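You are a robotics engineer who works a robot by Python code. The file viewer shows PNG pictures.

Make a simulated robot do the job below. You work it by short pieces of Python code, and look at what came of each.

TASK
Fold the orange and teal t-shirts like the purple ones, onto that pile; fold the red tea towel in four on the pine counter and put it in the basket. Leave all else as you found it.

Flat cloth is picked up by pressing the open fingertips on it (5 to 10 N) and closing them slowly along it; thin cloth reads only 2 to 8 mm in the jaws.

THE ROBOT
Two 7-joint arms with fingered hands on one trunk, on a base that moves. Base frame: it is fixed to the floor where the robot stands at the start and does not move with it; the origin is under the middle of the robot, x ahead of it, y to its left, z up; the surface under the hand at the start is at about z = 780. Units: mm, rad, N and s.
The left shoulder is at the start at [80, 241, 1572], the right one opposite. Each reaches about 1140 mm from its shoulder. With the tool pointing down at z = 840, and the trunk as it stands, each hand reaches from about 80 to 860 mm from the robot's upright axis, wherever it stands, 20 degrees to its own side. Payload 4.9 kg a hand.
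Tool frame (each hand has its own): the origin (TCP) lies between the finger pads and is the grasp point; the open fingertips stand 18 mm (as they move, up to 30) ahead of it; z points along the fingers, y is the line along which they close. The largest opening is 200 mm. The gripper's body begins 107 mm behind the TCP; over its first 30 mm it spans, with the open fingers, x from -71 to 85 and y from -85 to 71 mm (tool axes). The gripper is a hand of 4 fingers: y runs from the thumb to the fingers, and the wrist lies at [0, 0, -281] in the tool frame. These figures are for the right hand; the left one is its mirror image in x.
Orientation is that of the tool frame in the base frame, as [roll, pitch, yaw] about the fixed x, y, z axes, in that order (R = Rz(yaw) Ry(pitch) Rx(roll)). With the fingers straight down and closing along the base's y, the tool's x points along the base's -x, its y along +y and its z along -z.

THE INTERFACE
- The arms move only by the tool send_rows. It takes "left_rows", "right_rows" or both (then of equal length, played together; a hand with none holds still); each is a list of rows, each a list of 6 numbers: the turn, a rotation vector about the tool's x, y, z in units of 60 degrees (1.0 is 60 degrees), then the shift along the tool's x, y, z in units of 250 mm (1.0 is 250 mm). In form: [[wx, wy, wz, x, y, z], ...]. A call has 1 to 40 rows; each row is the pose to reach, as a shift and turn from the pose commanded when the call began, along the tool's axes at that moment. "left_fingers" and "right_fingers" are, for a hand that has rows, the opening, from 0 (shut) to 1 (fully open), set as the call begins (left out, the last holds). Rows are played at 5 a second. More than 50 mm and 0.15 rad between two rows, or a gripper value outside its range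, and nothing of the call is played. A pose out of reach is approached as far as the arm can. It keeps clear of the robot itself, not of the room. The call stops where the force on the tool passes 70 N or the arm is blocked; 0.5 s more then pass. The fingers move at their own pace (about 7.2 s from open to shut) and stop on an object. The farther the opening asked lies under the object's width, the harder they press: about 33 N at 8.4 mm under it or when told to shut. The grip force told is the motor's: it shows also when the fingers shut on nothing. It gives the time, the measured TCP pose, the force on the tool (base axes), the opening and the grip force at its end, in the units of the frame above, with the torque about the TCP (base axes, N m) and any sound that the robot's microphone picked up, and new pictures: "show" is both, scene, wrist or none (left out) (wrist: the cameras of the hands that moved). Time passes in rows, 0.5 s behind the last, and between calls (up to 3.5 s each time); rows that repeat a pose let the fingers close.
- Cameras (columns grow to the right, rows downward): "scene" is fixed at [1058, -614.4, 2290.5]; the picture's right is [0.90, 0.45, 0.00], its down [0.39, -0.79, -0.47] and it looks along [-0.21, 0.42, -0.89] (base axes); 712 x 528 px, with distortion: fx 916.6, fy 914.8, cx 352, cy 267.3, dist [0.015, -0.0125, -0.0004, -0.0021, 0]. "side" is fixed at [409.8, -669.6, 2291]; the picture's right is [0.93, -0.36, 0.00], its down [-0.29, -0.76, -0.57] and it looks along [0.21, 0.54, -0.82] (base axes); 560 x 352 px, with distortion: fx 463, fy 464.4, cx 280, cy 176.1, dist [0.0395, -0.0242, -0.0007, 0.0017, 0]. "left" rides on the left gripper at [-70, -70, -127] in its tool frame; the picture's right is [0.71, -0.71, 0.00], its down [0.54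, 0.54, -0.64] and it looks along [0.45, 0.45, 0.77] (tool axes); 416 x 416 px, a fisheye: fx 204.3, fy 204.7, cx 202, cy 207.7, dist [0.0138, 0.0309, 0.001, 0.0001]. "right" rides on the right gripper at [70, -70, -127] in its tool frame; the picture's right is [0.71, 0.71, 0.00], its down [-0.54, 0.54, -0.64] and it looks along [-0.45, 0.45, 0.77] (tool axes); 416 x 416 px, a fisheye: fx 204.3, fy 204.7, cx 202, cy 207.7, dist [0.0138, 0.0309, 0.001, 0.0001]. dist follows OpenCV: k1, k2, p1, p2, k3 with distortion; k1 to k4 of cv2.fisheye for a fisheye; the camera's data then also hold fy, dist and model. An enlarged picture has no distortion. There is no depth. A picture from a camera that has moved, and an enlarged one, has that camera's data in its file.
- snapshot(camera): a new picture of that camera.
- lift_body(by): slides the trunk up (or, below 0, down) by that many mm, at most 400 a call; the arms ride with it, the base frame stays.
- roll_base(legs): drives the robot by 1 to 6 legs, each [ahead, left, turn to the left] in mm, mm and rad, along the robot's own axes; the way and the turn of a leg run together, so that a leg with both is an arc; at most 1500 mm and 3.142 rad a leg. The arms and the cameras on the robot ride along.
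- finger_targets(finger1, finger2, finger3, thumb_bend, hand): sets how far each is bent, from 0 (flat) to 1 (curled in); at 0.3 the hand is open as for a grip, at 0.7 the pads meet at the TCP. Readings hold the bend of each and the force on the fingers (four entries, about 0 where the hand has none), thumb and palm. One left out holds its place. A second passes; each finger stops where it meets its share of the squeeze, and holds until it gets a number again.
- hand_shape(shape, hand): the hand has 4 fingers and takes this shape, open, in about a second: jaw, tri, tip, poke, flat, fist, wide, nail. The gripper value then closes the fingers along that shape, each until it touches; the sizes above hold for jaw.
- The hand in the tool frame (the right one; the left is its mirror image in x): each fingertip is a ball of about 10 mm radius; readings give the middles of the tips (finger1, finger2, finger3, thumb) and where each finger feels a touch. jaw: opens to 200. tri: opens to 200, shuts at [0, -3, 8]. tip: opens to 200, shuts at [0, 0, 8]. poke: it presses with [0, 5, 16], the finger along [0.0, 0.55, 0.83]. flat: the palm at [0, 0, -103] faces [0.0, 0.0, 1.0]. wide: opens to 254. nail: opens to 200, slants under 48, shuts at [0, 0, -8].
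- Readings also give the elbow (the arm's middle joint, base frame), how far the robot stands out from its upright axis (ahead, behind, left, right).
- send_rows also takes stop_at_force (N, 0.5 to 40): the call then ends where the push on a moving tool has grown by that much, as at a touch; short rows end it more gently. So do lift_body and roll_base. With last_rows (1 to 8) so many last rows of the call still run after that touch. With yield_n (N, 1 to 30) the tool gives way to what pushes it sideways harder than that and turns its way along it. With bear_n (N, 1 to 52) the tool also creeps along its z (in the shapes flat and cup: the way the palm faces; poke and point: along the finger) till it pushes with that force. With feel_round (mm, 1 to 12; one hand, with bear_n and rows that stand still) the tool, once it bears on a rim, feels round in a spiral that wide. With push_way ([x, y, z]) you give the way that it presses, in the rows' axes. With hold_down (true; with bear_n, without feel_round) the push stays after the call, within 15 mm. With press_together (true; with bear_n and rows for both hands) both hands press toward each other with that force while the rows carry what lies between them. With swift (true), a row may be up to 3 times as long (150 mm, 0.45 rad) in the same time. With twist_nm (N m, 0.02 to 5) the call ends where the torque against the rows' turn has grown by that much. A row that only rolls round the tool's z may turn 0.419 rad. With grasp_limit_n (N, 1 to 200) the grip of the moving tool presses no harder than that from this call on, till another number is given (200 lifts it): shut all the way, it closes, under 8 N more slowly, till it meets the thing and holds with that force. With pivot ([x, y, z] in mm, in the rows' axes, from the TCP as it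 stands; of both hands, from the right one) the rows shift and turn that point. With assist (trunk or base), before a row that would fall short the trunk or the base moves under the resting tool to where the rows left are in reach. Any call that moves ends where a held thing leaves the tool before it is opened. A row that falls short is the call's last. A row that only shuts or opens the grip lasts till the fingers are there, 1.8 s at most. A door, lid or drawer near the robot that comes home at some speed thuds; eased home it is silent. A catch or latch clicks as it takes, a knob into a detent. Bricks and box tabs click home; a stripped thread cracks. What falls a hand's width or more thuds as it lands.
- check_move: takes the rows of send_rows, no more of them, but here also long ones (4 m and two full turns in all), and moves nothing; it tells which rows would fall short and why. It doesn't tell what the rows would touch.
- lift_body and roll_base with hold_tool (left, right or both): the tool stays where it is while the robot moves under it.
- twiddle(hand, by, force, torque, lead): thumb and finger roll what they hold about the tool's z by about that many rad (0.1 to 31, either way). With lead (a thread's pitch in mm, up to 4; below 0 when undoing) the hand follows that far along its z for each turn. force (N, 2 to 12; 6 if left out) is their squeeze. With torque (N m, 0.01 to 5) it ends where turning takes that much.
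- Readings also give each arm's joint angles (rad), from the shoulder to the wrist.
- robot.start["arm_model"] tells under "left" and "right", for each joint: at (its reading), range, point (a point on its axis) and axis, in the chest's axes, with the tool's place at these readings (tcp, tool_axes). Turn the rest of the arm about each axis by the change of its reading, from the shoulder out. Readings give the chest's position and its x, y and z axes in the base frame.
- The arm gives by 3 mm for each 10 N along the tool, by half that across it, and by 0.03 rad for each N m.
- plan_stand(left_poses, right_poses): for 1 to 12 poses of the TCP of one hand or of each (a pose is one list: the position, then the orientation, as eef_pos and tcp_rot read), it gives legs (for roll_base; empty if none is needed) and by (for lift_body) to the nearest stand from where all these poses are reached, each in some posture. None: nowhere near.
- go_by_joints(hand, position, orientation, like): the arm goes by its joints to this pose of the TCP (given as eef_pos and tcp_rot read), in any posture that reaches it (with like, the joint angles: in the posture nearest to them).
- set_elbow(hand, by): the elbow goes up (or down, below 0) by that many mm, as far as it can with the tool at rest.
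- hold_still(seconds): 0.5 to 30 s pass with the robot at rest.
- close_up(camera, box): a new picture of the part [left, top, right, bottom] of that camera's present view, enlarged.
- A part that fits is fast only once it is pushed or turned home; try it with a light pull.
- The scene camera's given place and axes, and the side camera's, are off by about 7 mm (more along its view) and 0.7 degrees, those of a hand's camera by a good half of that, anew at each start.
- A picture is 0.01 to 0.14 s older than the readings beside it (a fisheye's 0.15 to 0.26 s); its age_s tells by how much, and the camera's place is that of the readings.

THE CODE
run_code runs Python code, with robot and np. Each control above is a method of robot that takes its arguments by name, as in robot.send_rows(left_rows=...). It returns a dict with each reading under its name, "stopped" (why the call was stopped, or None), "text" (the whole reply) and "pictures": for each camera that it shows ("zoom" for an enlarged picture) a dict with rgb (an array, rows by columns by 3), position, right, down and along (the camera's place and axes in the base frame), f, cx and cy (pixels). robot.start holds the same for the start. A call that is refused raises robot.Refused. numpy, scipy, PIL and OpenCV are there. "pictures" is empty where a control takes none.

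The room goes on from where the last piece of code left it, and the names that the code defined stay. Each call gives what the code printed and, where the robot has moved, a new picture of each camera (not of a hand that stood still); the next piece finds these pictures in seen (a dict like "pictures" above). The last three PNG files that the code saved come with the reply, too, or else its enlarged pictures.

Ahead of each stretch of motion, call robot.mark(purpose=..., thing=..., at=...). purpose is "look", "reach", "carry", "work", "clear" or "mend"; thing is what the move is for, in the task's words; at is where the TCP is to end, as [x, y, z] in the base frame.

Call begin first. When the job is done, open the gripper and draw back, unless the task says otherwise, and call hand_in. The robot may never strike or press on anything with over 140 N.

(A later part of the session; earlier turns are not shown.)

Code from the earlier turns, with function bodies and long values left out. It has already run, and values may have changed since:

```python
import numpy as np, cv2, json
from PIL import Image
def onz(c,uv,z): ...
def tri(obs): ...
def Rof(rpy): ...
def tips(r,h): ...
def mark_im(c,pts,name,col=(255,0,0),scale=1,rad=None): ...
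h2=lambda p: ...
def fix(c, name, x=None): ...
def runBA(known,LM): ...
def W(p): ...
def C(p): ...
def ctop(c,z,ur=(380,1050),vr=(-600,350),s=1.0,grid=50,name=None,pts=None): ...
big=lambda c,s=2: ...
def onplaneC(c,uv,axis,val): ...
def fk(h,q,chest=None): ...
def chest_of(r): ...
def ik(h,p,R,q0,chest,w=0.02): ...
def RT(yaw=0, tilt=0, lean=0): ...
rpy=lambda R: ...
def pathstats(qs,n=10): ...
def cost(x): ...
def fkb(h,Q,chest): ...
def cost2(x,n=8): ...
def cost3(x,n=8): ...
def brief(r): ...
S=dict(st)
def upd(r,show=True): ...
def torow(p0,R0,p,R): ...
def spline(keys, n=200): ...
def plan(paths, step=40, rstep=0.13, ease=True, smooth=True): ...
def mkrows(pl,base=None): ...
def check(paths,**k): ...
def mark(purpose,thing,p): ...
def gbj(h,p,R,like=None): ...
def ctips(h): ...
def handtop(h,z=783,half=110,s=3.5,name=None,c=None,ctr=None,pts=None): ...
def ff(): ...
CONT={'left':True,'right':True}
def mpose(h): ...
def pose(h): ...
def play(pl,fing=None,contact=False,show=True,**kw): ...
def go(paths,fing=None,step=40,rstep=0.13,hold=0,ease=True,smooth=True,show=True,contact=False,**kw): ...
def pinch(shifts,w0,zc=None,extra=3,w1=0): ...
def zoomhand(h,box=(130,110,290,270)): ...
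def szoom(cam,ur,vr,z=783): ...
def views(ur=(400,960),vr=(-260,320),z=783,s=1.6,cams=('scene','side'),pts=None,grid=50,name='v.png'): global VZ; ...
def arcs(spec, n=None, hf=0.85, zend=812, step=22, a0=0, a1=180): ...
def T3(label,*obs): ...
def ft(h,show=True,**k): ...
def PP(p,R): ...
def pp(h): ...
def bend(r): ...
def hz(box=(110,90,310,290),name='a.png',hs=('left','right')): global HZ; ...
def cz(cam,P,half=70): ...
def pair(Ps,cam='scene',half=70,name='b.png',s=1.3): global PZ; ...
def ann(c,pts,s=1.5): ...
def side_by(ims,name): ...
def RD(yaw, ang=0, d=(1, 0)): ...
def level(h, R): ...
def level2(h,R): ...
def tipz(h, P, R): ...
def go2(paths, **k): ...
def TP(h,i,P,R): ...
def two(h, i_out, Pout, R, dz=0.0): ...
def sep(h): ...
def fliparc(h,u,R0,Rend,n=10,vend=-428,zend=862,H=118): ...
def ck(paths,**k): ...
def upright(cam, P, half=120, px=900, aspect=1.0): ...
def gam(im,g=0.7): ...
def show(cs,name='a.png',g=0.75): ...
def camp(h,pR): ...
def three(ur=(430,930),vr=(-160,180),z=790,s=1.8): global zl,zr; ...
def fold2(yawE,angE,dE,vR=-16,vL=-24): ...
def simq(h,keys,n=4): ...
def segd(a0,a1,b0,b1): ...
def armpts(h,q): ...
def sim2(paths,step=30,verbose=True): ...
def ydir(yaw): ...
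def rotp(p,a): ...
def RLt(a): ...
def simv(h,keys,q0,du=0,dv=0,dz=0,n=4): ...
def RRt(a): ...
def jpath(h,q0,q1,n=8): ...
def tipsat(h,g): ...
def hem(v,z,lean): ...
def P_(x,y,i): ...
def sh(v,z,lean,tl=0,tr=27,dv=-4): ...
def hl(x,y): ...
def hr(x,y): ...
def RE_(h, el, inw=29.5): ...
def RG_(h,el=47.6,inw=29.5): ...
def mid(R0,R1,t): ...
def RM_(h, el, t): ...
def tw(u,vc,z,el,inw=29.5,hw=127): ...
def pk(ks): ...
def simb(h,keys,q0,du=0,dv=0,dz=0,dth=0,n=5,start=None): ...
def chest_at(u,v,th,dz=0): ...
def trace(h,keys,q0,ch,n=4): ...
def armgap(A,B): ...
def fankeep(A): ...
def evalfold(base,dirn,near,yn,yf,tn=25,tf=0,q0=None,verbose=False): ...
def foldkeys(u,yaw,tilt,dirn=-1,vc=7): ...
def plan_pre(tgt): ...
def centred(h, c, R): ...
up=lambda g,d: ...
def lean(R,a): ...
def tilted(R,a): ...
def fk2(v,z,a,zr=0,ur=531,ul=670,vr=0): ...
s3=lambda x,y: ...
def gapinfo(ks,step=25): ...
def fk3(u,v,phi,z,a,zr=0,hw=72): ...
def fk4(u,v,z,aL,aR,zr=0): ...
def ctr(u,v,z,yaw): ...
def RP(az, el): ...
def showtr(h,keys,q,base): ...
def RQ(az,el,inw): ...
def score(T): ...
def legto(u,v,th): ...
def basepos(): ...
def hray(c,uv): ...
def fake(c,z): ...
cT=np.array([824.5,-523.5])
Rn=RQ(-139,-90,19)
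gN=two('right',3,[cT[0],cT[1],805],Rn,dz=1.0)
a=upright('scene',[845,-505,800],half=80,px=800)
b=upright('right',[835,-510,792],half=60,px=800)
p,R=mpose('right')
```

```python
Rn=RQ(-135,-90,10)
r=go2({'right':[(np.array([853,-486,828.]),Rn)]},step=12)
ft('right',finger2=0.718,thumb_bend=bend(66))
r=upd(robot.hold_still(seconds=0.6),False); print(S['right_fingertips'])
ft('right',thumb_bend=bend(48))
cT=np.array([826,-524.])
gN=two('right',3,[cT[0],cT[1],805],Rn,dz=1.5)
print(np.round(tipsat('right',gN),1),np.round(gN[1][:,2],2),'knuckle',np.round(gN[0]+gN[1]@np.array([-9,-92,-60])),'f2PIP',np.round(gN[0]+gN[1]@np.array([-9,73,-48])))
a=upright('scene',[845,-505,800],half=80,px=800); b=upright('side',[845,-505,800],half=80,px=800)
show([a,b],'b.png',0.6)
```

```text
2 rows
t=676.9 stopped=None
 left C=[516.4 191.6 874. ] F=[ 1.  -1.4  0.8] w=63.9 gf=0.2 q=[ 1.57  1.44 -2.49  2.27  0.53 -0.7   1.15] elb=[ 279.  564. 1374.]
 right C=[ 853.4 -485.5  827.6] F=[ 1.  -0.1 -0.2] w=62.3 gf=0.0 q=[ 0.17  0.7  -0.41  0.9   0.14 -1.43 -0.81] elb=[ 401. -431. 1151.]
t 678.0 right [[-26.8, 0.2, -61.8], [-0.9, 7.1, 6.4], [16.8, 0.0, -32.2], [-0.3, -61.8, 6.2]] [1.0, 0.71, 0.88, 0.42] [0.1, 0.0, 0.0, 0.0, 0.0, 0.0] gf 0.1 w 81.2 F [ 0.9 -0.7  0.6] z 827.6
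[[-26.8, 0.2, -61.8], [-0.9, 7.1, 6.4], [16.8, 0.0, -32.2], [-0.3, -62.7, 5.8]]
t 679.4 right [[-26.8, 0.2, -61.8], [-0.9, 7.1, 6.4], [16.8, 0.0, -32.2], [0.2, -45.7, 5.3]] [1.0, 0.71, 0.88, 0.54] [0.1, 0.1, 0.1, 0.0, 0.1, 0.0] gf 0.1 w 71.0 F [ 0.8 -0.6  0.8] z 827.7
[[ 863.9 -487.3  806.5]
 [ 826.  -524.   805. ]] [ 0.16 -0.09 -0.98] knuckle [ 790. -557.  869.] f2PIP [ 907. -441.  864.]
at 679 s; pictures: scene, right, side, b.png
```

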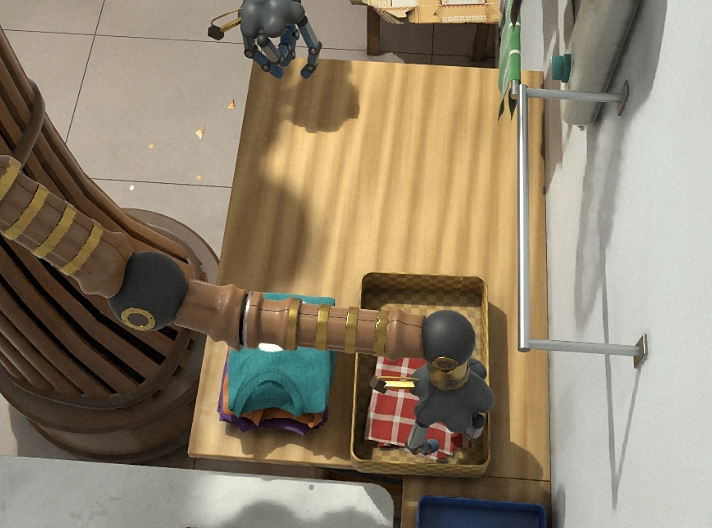

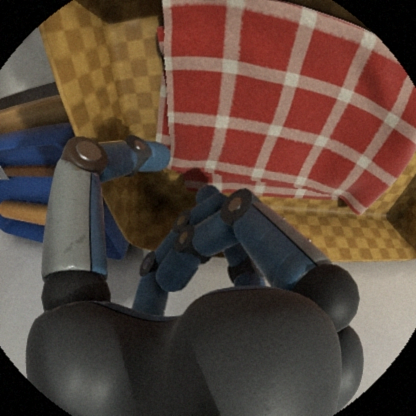

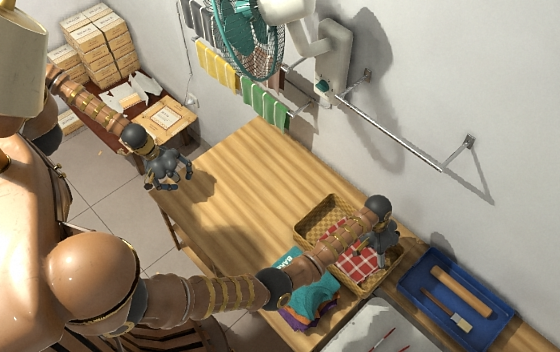

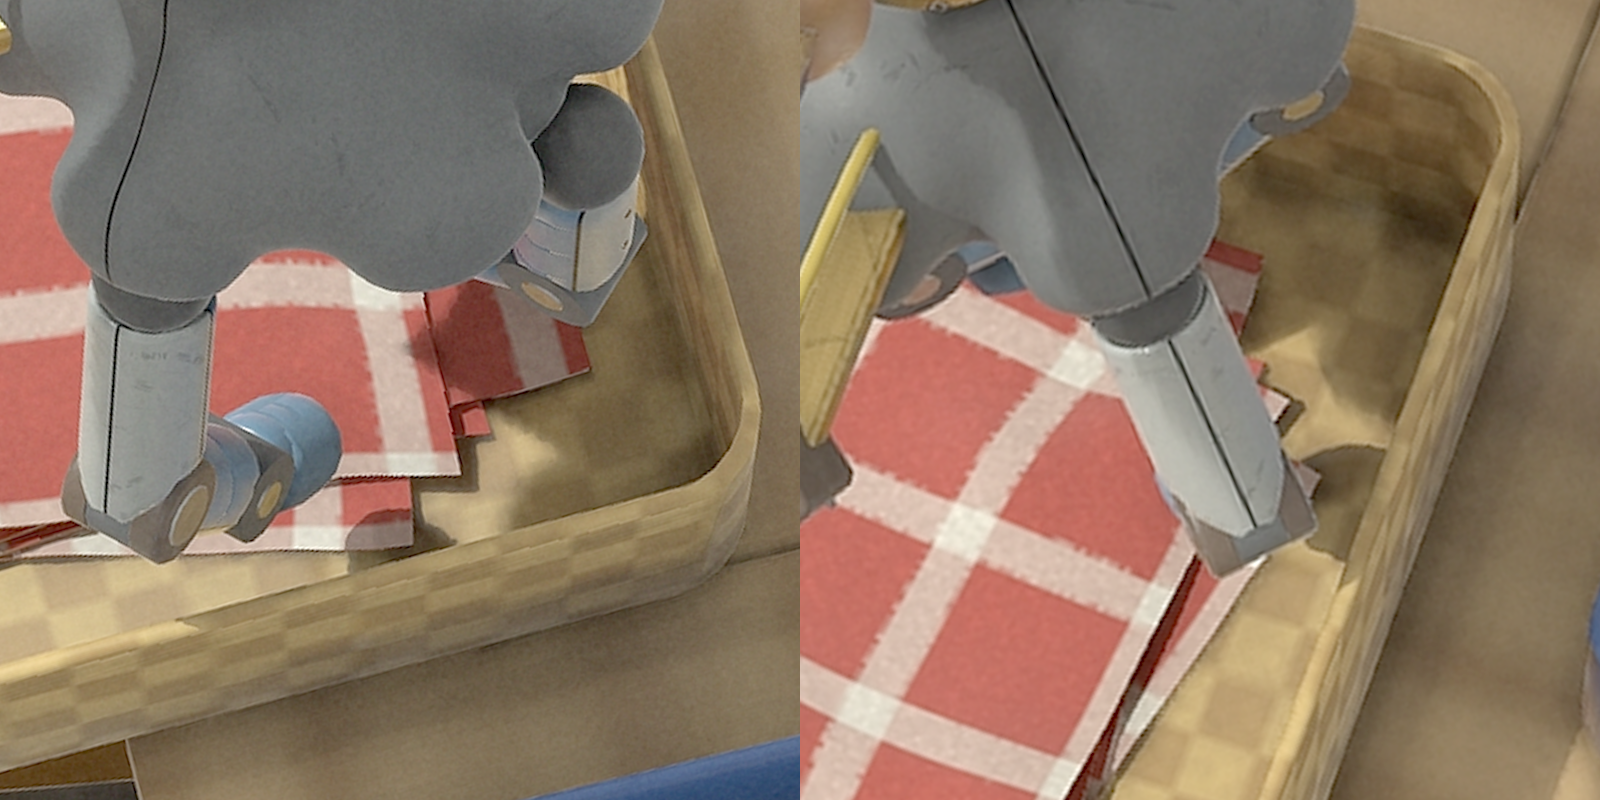

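```python
Rn=RQ(-135,-90,13)
gN=two('right',3,[823.5,-521.5,805],Rn,dz=1.8)
print(np.round(tipsat('right',gN),1),'knuckle',np.round(gN[0]+gN[1]@np.array([-9,-92,-60])),'f2PIP',np.round(gN[0]+gN[1]@np.array([-9,73,-48])))
r=go({'right':[gN,(gN[0]+[0.7,-1.5,-13.2],gN[1])]},step=5,contact=True)
print(np.round(ctips('right'),1),S['right_fingertips'])
if ctips('right')[3][2]<801.5:
    ft('right',thumb_bend=bend(33))
    print(np.round(ctips('right'),1))
a=upright('scene',[845,-505,800],half=80,px=800); b=upright('right',[835,-510,792],half=60,px=800)
show([a,b],'b.png',0.6)
```

```text
[[ 861.3 -484.7  806.8]
 [ 823.5 -521.5  805. ]] knuckle [ 785. -553.  868.] f2PIP [ 902. -437.  865.]
6 rows
t=681.1 stopped=None
 left C=[516.1 191.8 873.9] F=[ 0.6 -0.2  1.4] w=63.9 gf=0.0 q=[ 1.56  1.44 -2.49  2.27  0.53 -0.7   1.15] elb=[ 280.  564. 1374.]
 right C=[ 855.6 -489.3  802.2] F=[0.  1.8 7.1] w=65.4 gf=0.1 q=[ 0.18  0.66 -0.41  0.9   0.12 -1.32 -0.8 ] elb=[ 387. -429. 1138.]
[[ 862.1 -499.8  868.4]
 [ 861.8 -484.7  797.3]
 [ 837.9 -473.5  829.7]
 [ 827.3 -518.5  798.2]] [[-26.8, 0.2, -61.8], [0.1, 7.4, 5.4], [16.8, 0.0, -32.2], [0.1, -40.8, 2.1]]
t 682.4 right [[-26.8, 0.2, -61.8], [0.1, 7.4, 5.4], [16.8, 0.0, -32.2], [0.2, -28.1, 0.9]] [1.0, 0.72, 0.88, 0.62] [0.0, 0.0, 0.0, 0.1, 0.0, 0.0] gf 0.0 w 59.5 F [1.6 0.9 7.5] z 802.0
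[[ 862.2 -499.8  868.2]
 [ 862.1 -484.5  797.1]
 [ 838.1 -473.4  829.5]
 [ 836.2 -509.   799.6]]
at 683 s; pictures: scene, right, side, b.png
```

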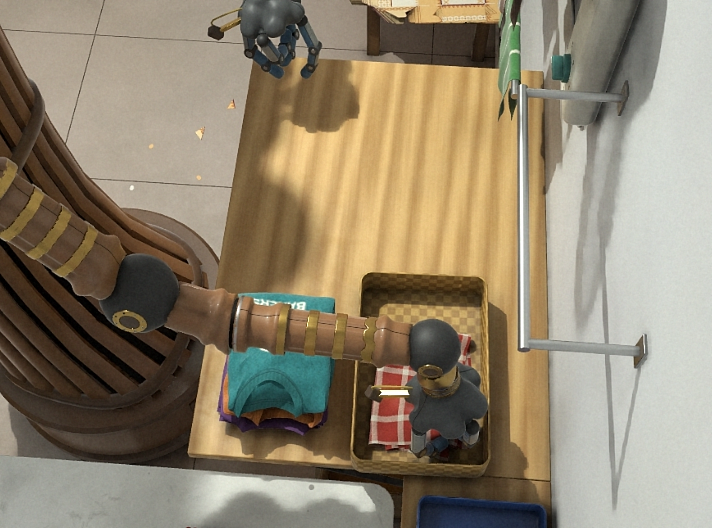

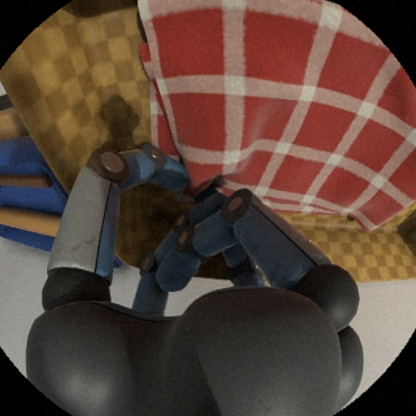

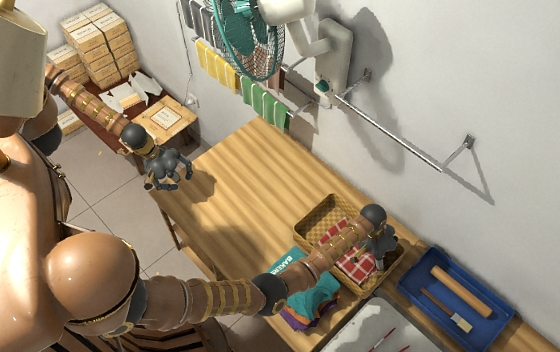

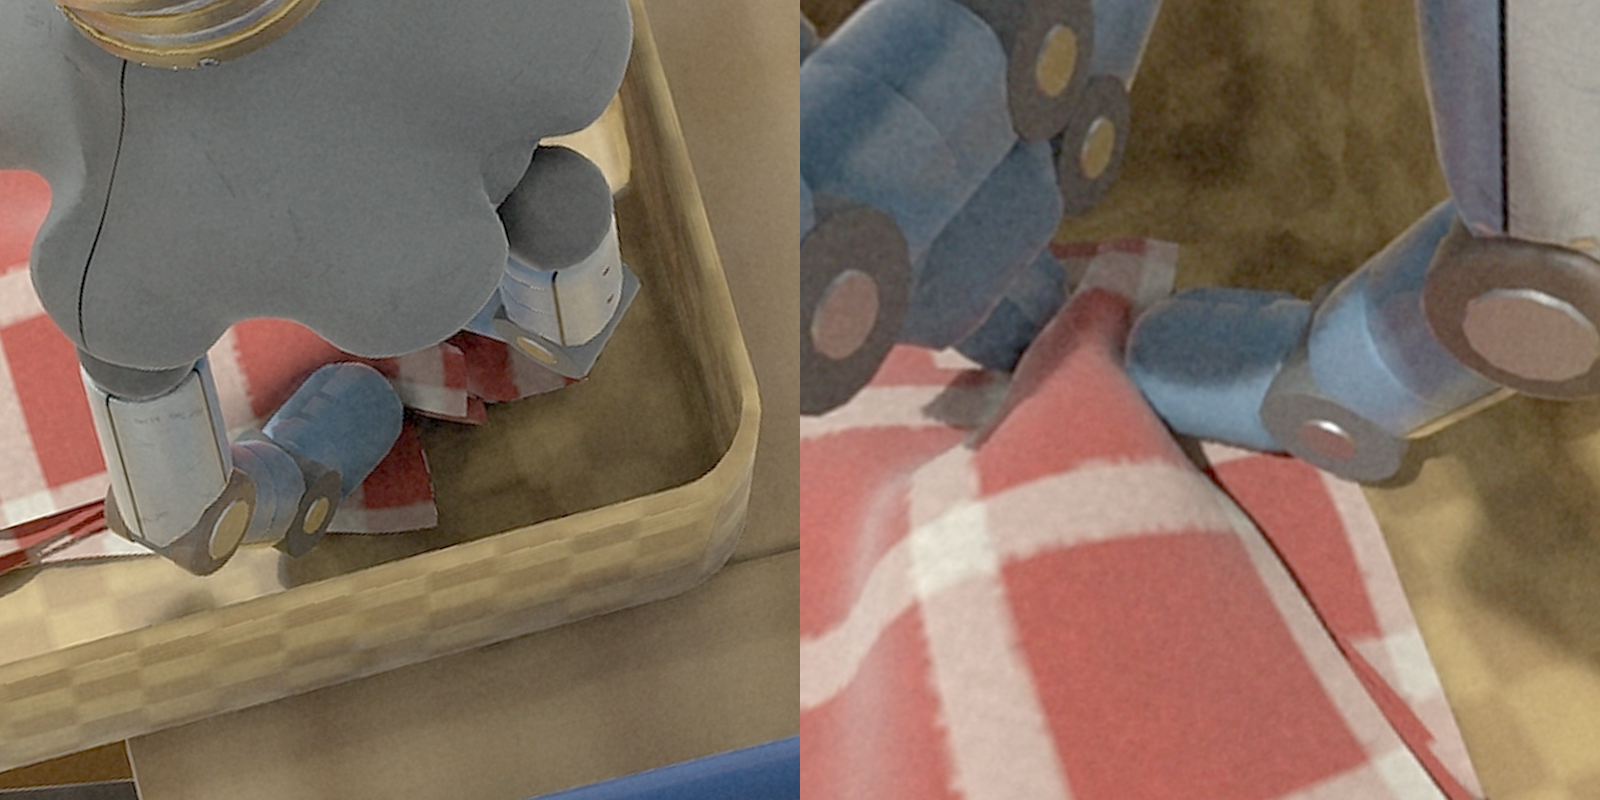

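```python
p,R=mpose('right')
mark('clear','red tea towel',[825,-380,925])
r=go2({'right':[(p+np.array([0,0,14]),R),(p+np.array([-4,16,65]),R),(np.array([825,-380,925.]),R)]},step=22)
a=upright('scene',[850,-510,790],half=80,px=800); b=upright('side',[850,-510,790],half=80,px=800)
show([a,b],'b.png',0.6)
views((670,920),(-570,-270),792,3.0)
```

```text
9 rows
t=684.0 stopped=stopped in row 4 (right hand): the held thing left the tool; the commanded pose is now the measured one
 left C=[516.1 192.1 874.1] F=[ 0.3 -0.7  0.5] w=63.9 gf=0.2 q=[ 1.56  1.44 -2.49  2.27  0.53 -0.7   1.15] elb=[ 279.  564. 1375.]
 right C=[ 852.3 -478.1  856.4] F=[0.5 1.1 1. ] w=53.3 gf=0.1 q=[ 0.2   0.64 -0.41  1.08  0.12 -1.47 -0.79] elb=[ 378. -430. 1131.]
6 rows
t=685.8 stopped=None
 left C=[516.3 191.4 874.2] F=[ 0.1 -0.7  0.4] w=63.9 gf=0.0 q=[ 1.56  1.44 -2.49  2.27  0.53 -0.7   1.15] elb=[ 280.  564. 1374.]
 right C=[ 824.6 -380.1  925.1] F=[ 1.  -0.5  1. ] w=54.2 gf=0.1 q=[ 0.12  0.57 -0.43  1.36  0.08 -1.7  -0.66] elb=[ 364. -400. 1112.]
at 686 s; pictures: scene, right, side, b.png, v.png
```

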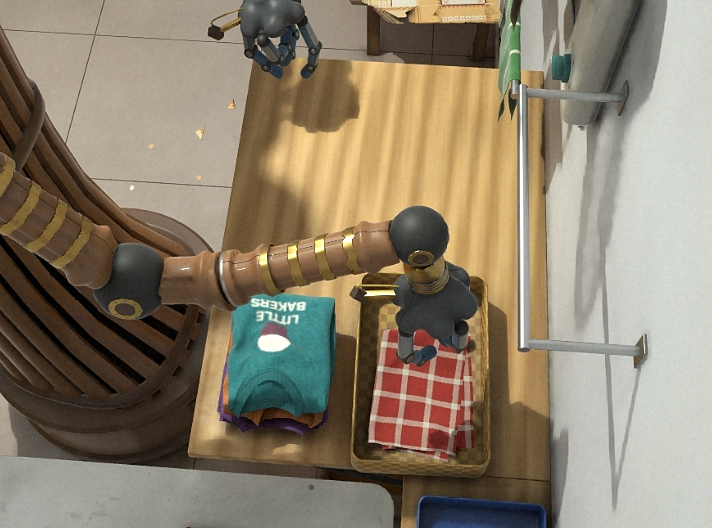

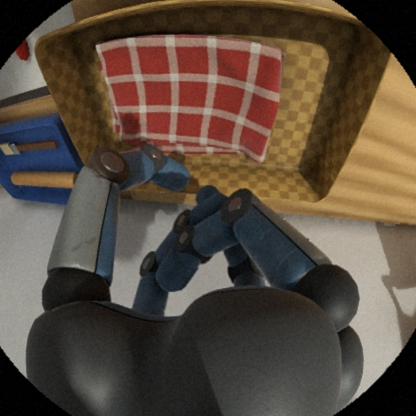

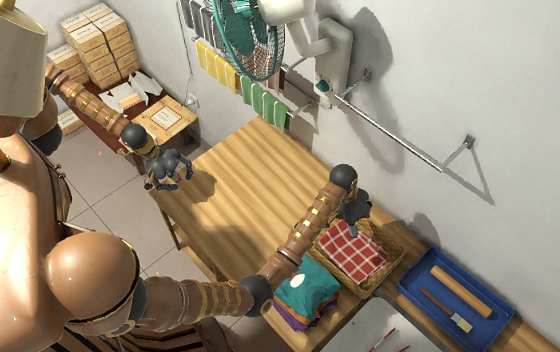

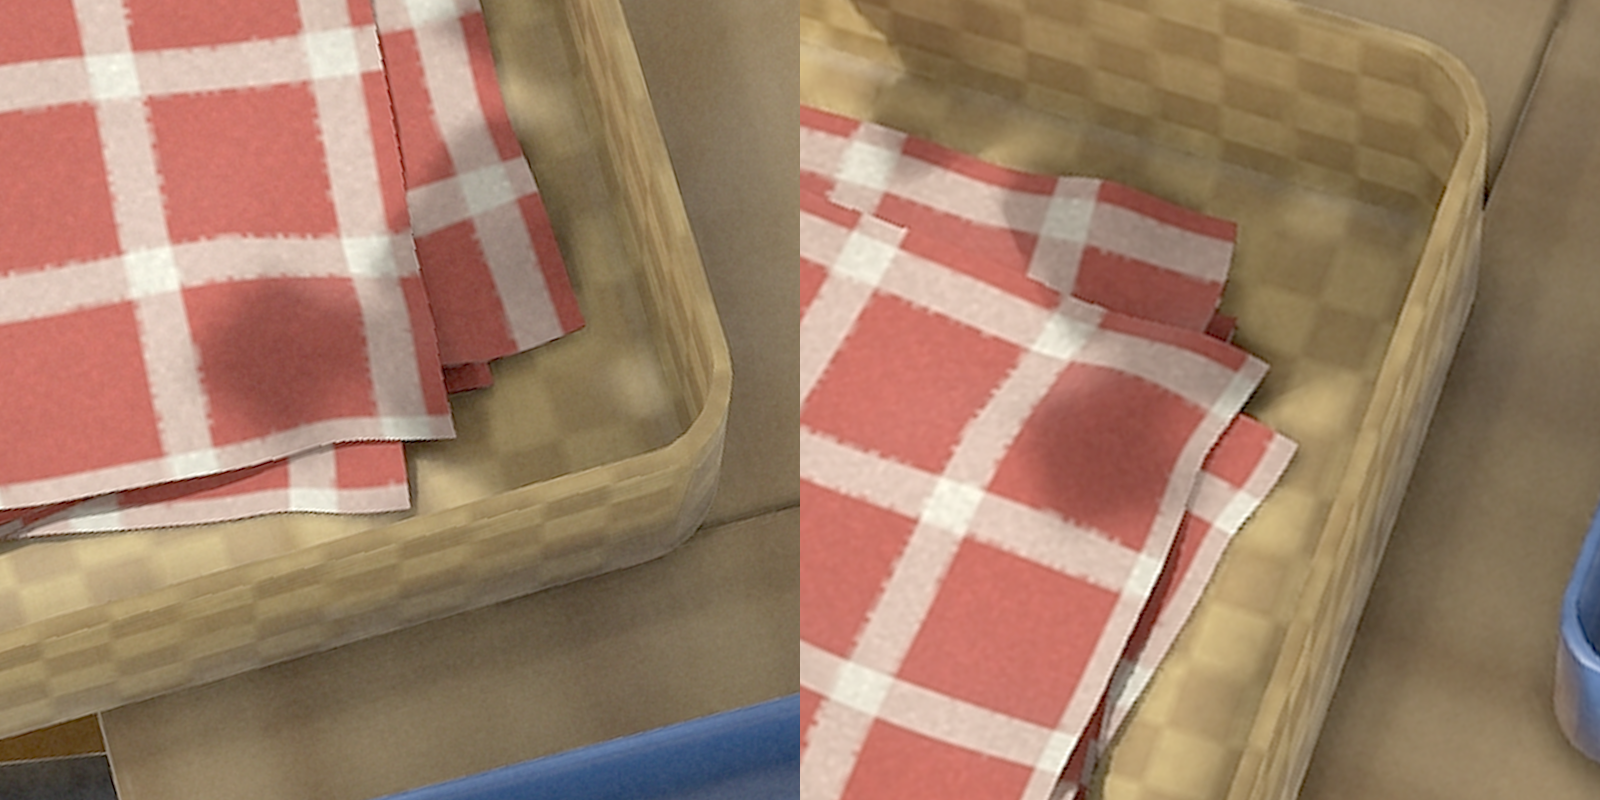

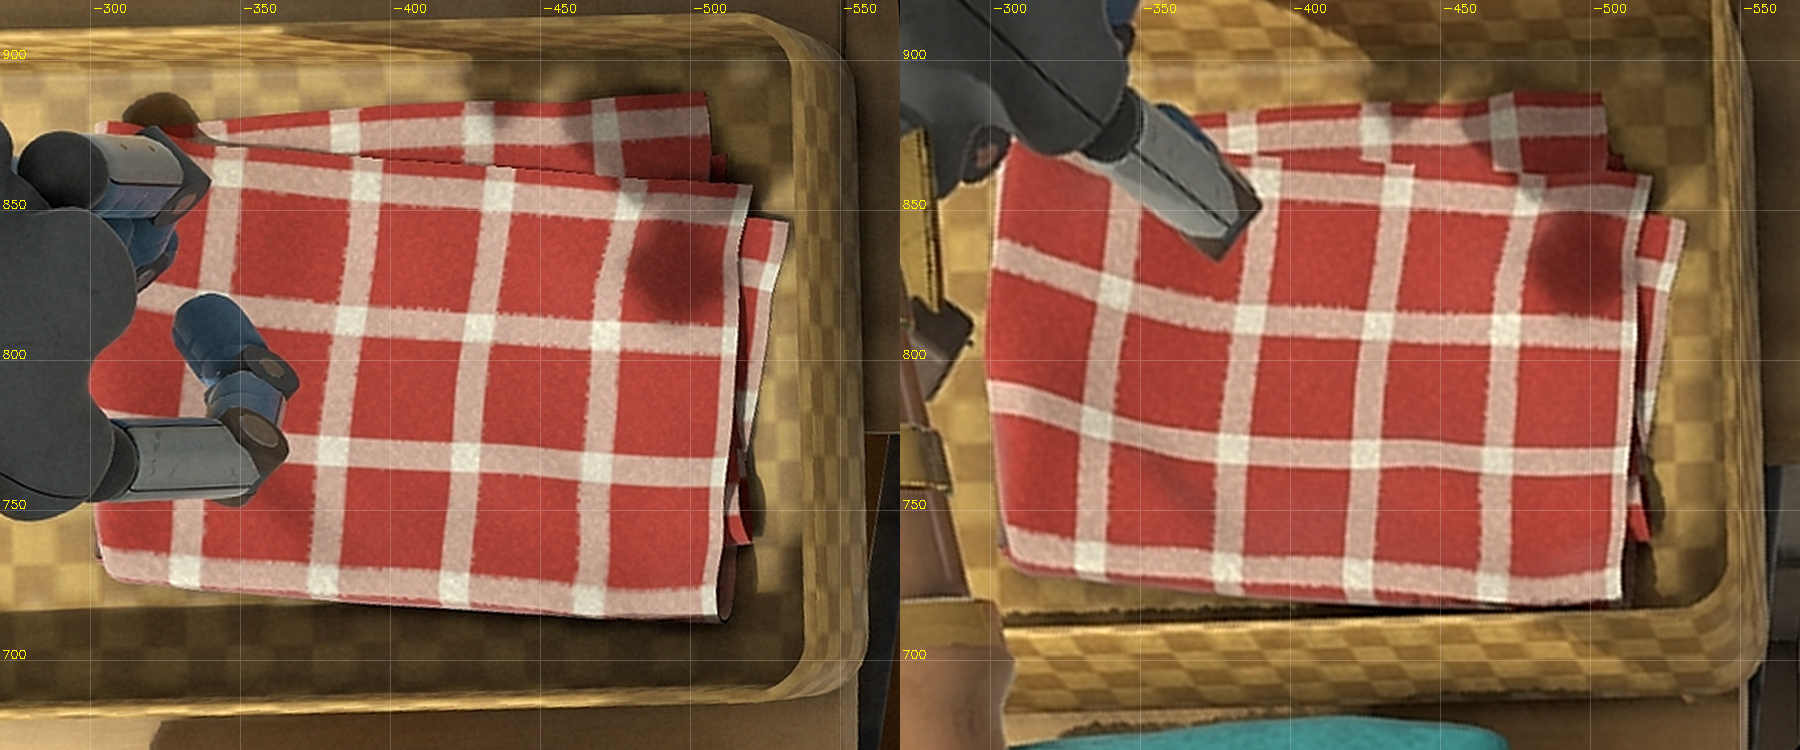

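```python
Q=[T3(n,(a,pa),(b,pb)) for n,pa,pb in [('P1',(455,437),(470,365)),('P2',(585,325),(437,222)),('P3',(493,385),(437,319)),('P4',(410,509),(498,442))]]
Q=np.array(Q); print(np.round(np.linalg.norm(Q[:,None]-Q[None],axis=2),1)); print(np.round(np.linalg.norm(Q-Q.mean(0),axis=1),1))
```

```text
P1 [ 858.1 -522.2  797.9] [0.4 0.4]
P2 [ 889.9 -503.9  790.9] [0.5 0.5]
P3 [ 868.8 -511.5  791.4] [0.5 0.5]
P4 [ 846.2 -532.6  792.8] [0.6 0.6]
[[ 0.  37.4 16.5 16.7]
 [37.4  0.  22.4 52.4]
 [16.5 22.4  0.  31. ]
 [16.7 52.4 31.   0. ]]
[10.1 27.9  7.  24.7]
at 686 s; pictures: none, as the robot has not moved
```

```python
pl_,Rl=mpose('left')
kr=[(np.array([790,-345,975.]),RQ(-122,-88,18)),(np.array([700,-270,1005.]),RQ(-105,-85,26))]
kl=[(pl_+[0,0,25],Rl),(pl_+[-10,5,50],Rl)]
showtr('right',kr,S['right_joint angles'],tuple(basepos())+(0,))
t=ck({'right':kr,'left':kl},step=30); print(t)
if 'every row' in t:
    mark('clear','red tea towel',[400,-270,1005])
    r=go2({'right':kr,'left':kl},step=30,fing={'right':200,'left':200})
    print(S['right_fingertips'],S['left_fingertips'])
```

```text
[ 790. -345.  975.] [ 0.13  0.53 -0.53  1.57  0.02 -1.82 -0.81] 0.0 elb [ 346. -394. 1099.] wr [ 721. -291. 1242.]
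[ 700. -270. 1005.] [ 0.17  0.31 -0.69  1.96 -0.14 -1.87 -1.03] 0.0 elb [ 260. -369. 1051.] wr [ 587. -217. 1256.]
7 rows: every row is in reach
7 rows
t=687.7 stopped=None
 left C=[505.7 196.8 924.6] F=[ 1.9 -1.3  0.9] w=194.7 gf=0.0 q=[ 1.59  1.53 -2.45  2.38  0.58 -0.72  1.15] elb=[ 270.  572. 1418.]
 right C=[ 699.  -269.7 1005. ] F=[1.2 0.2 1.2] w=199.6 gf=0.1 q=[ 0.18  0.29 -0.68  1.98 -0.14 -1.86 -1.04] elb=[ 255. -368. 1048.]
[[145.8, 0.3, -12.9], [-0.1, 109.0, 7.6], [-142.5, 0.6, -10.2], [0.3, -110.6, 8.1]] [[-143.1, 0.0, -11.2], [-0.4, 110.1, 8.4], [146.3, 0.7, -12.7], [0.7, -109.4, 8.0]]
at 688 s; pictures: scene, right, left, side
```

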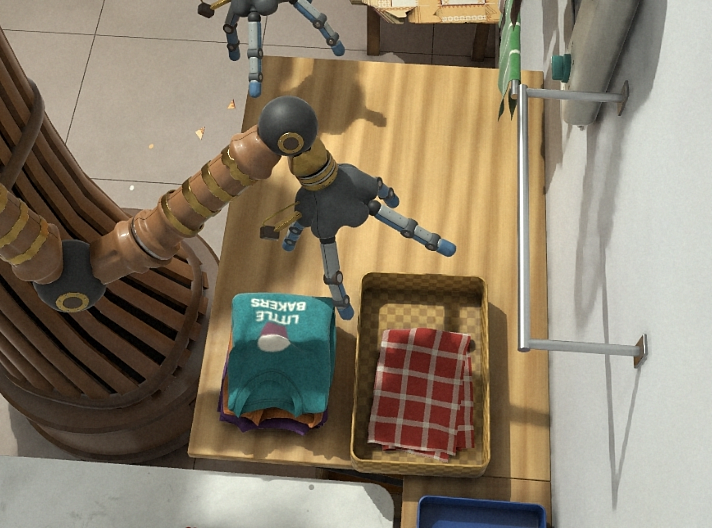

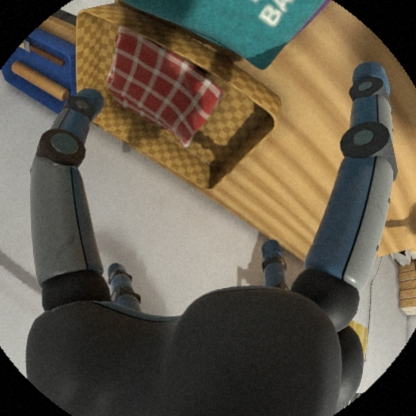

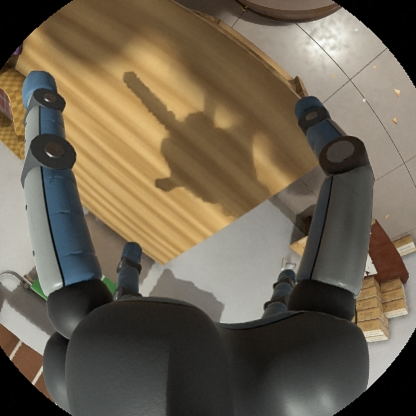

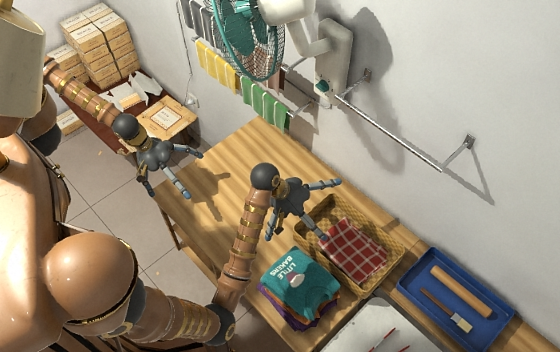

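```python
s0=robot.start['pictures']; n1=robot.snapshot(camera='scene')['pictures']['scene']; n2=robot.snapshot(camera='side')['pictures']['side']
top=np.hstack([s0['scene']['rgb'],n1['rgb']]); bot=np.hstack([cv2.resize(s0['side']['rgb'],(712,448)),cv2.resize(n2['rgb'],(712,448))])
Image.fromarray(np.vstack([top,bot])).save('a.png')
a=upright('scene',[680,-400,840],half=190,px=700,aspect=1.45); b=upright('side',[680,-400,840],half=190,px=700,aspect=1.45)
show([a,b],'b.png')
```

```text
at 688 s; pictures: a.png
```

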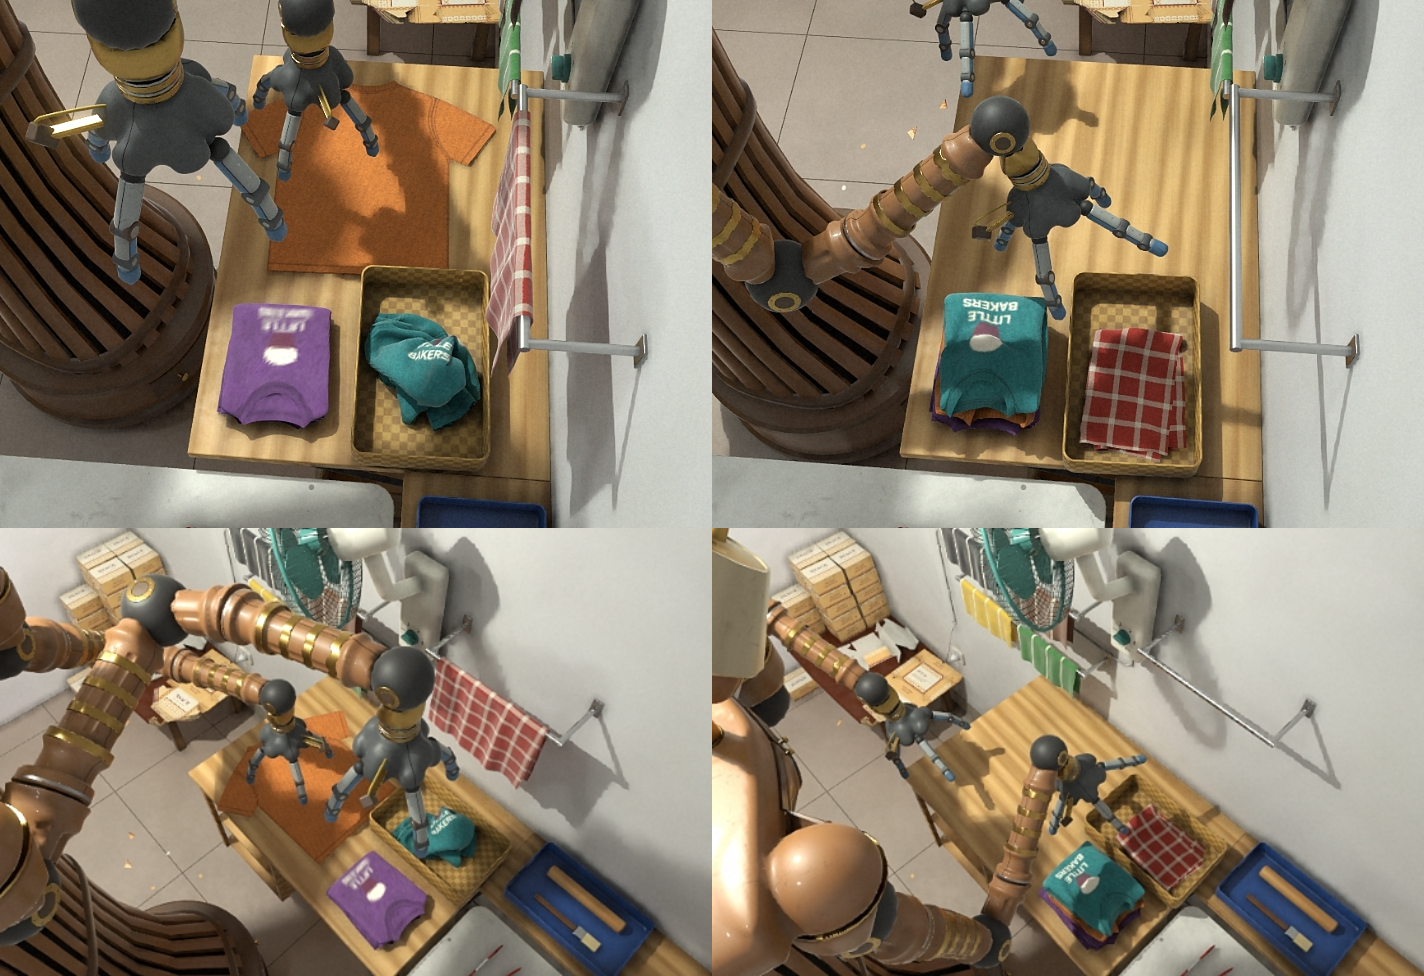

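```python
show([a],'b.png'); show([b],'c.png')
```

```text
at 688 s; pictures: b.png, c.png
```

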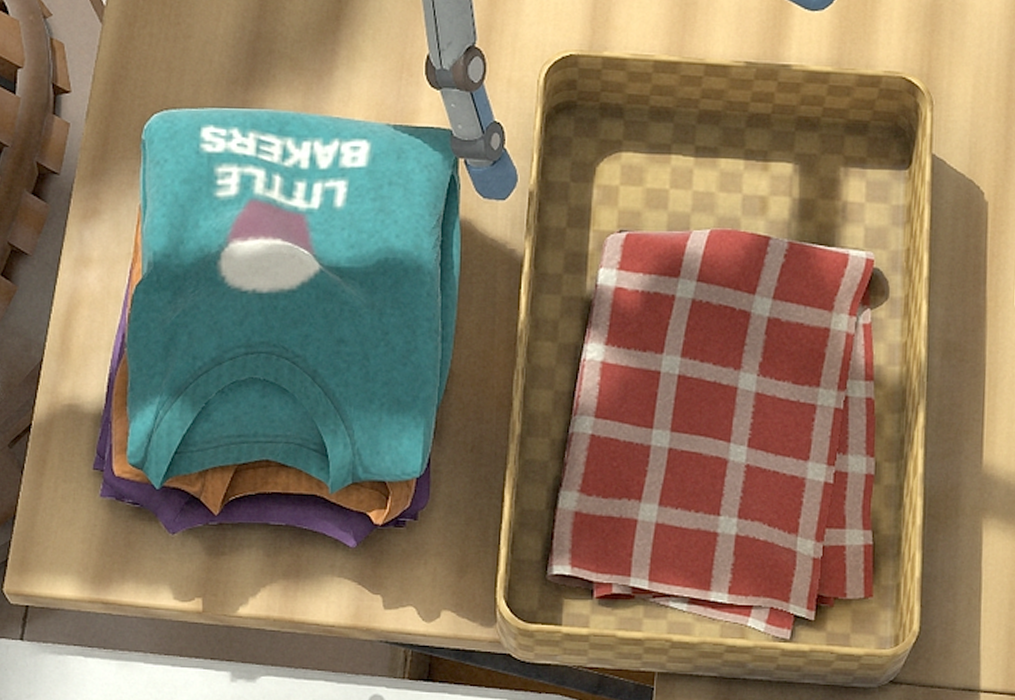

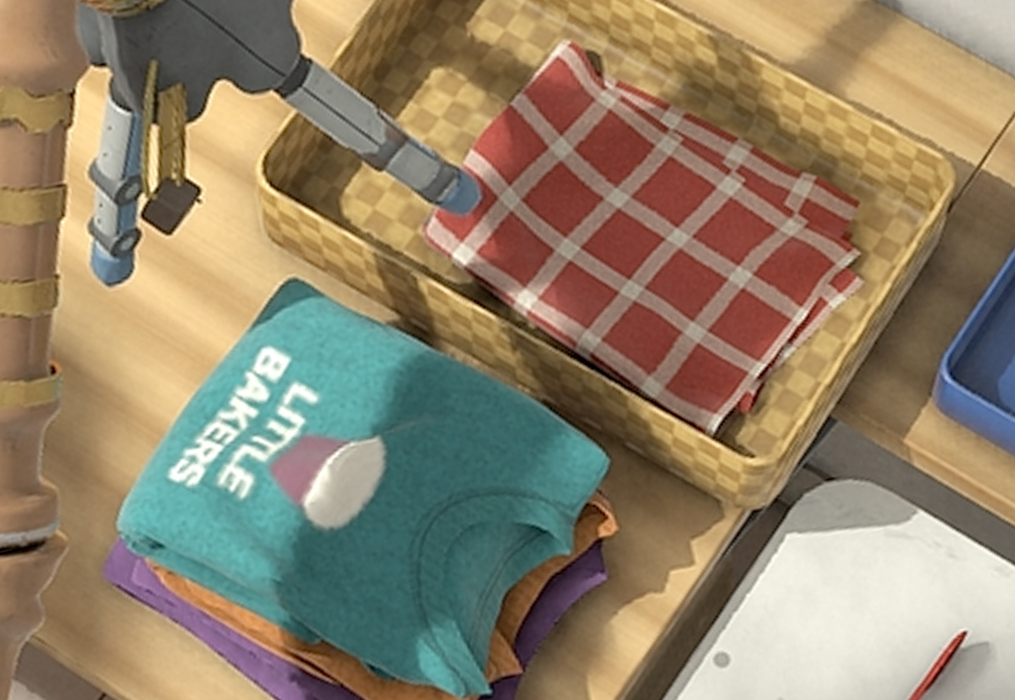

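```python
print(np.round(ctips('right')),np.round(ctips('left')))
mark('clear','red tea towel',[460,-275,1005])
r=upd(robot.roll_base(legs=[legto(-180,-86,-9.8)])); CONT['left']=CONT['right']=False
a=upright('scene',[680,-400,840],half=190,px=700,aspect=1.45); show([a],'b.png')
```

```text
[[ 566. -238.  952.]
 [ 730. -166.  990.]
 [ 820. -296. 1077.]
 [ 673. -378. 1006.]] [[472.  63. 963.]
 [611. 178. 951.]
 [535. 340. 908.]
 [405. 212. 883.]]
t=690.1 stopped=None
 left C=[263.1 193.8 924.6] F=[ 0.8 -0.8  1. ] w=199.3 gf=0.1 q=[ 1.59  1.53 -2.45  2.38  0.58 -0.72  1.15] elb=[  29.  570. 1418.]
 right C=[ 454.9 -274.3 1005.2] F=[3.1 0.5 4. ] w=199.6 gf=0.1 q=[ 0.18  0.3  -0.68  1.98 -0.14 -1.87 -1.04] elb=[  11. -370. 1049.]
at 690 s; pictures: scene, right, left, side, b.png
```

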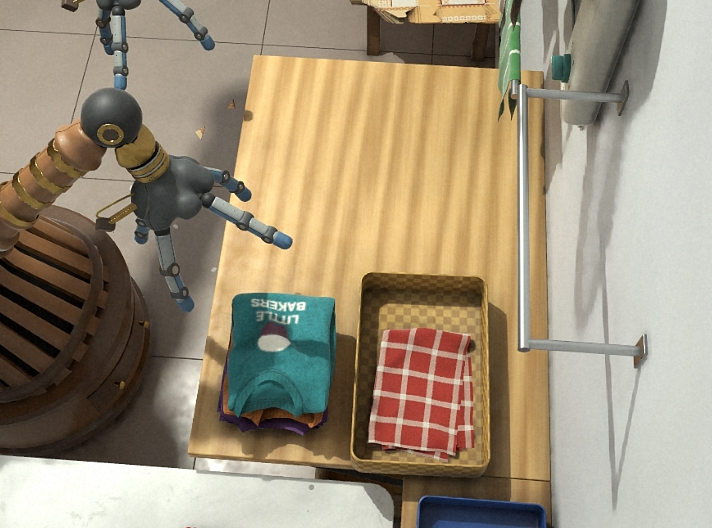

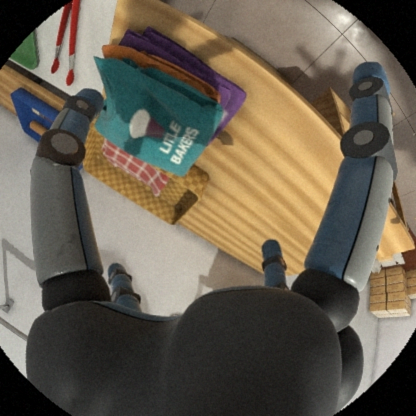

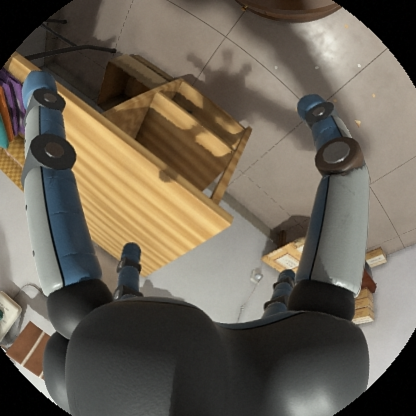

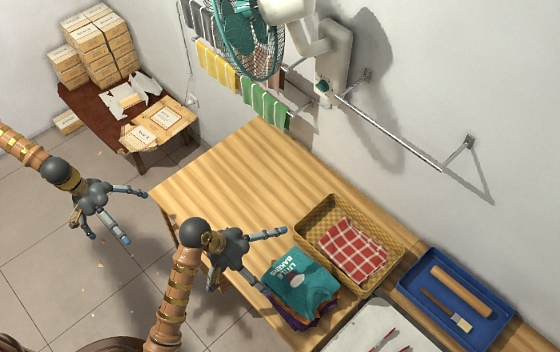

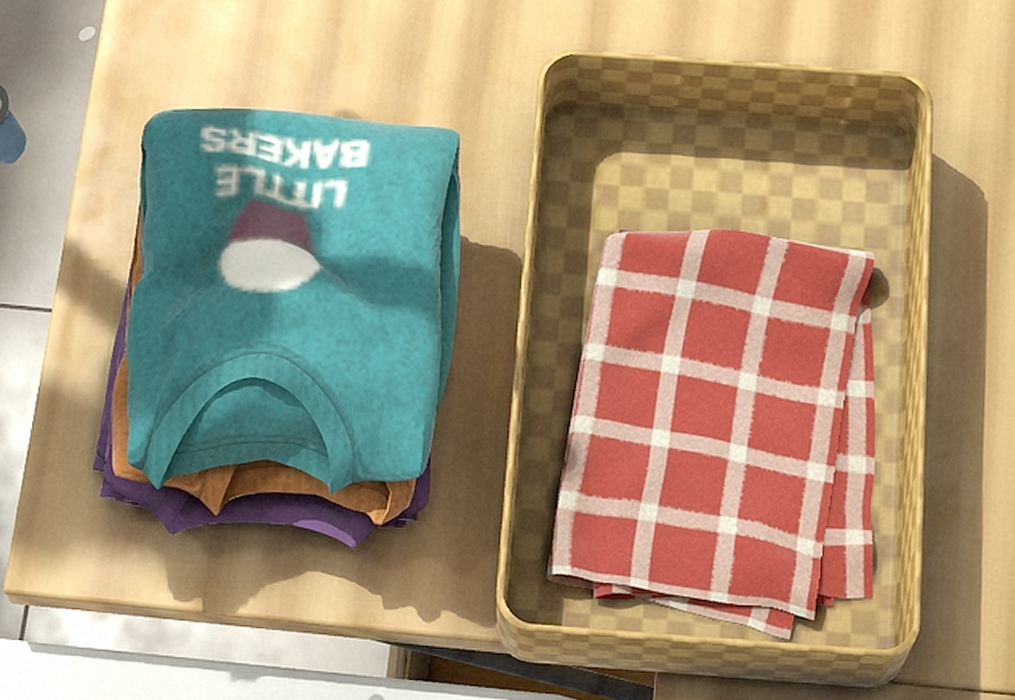

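Request:
hand_in()

```text
Handed in.
```

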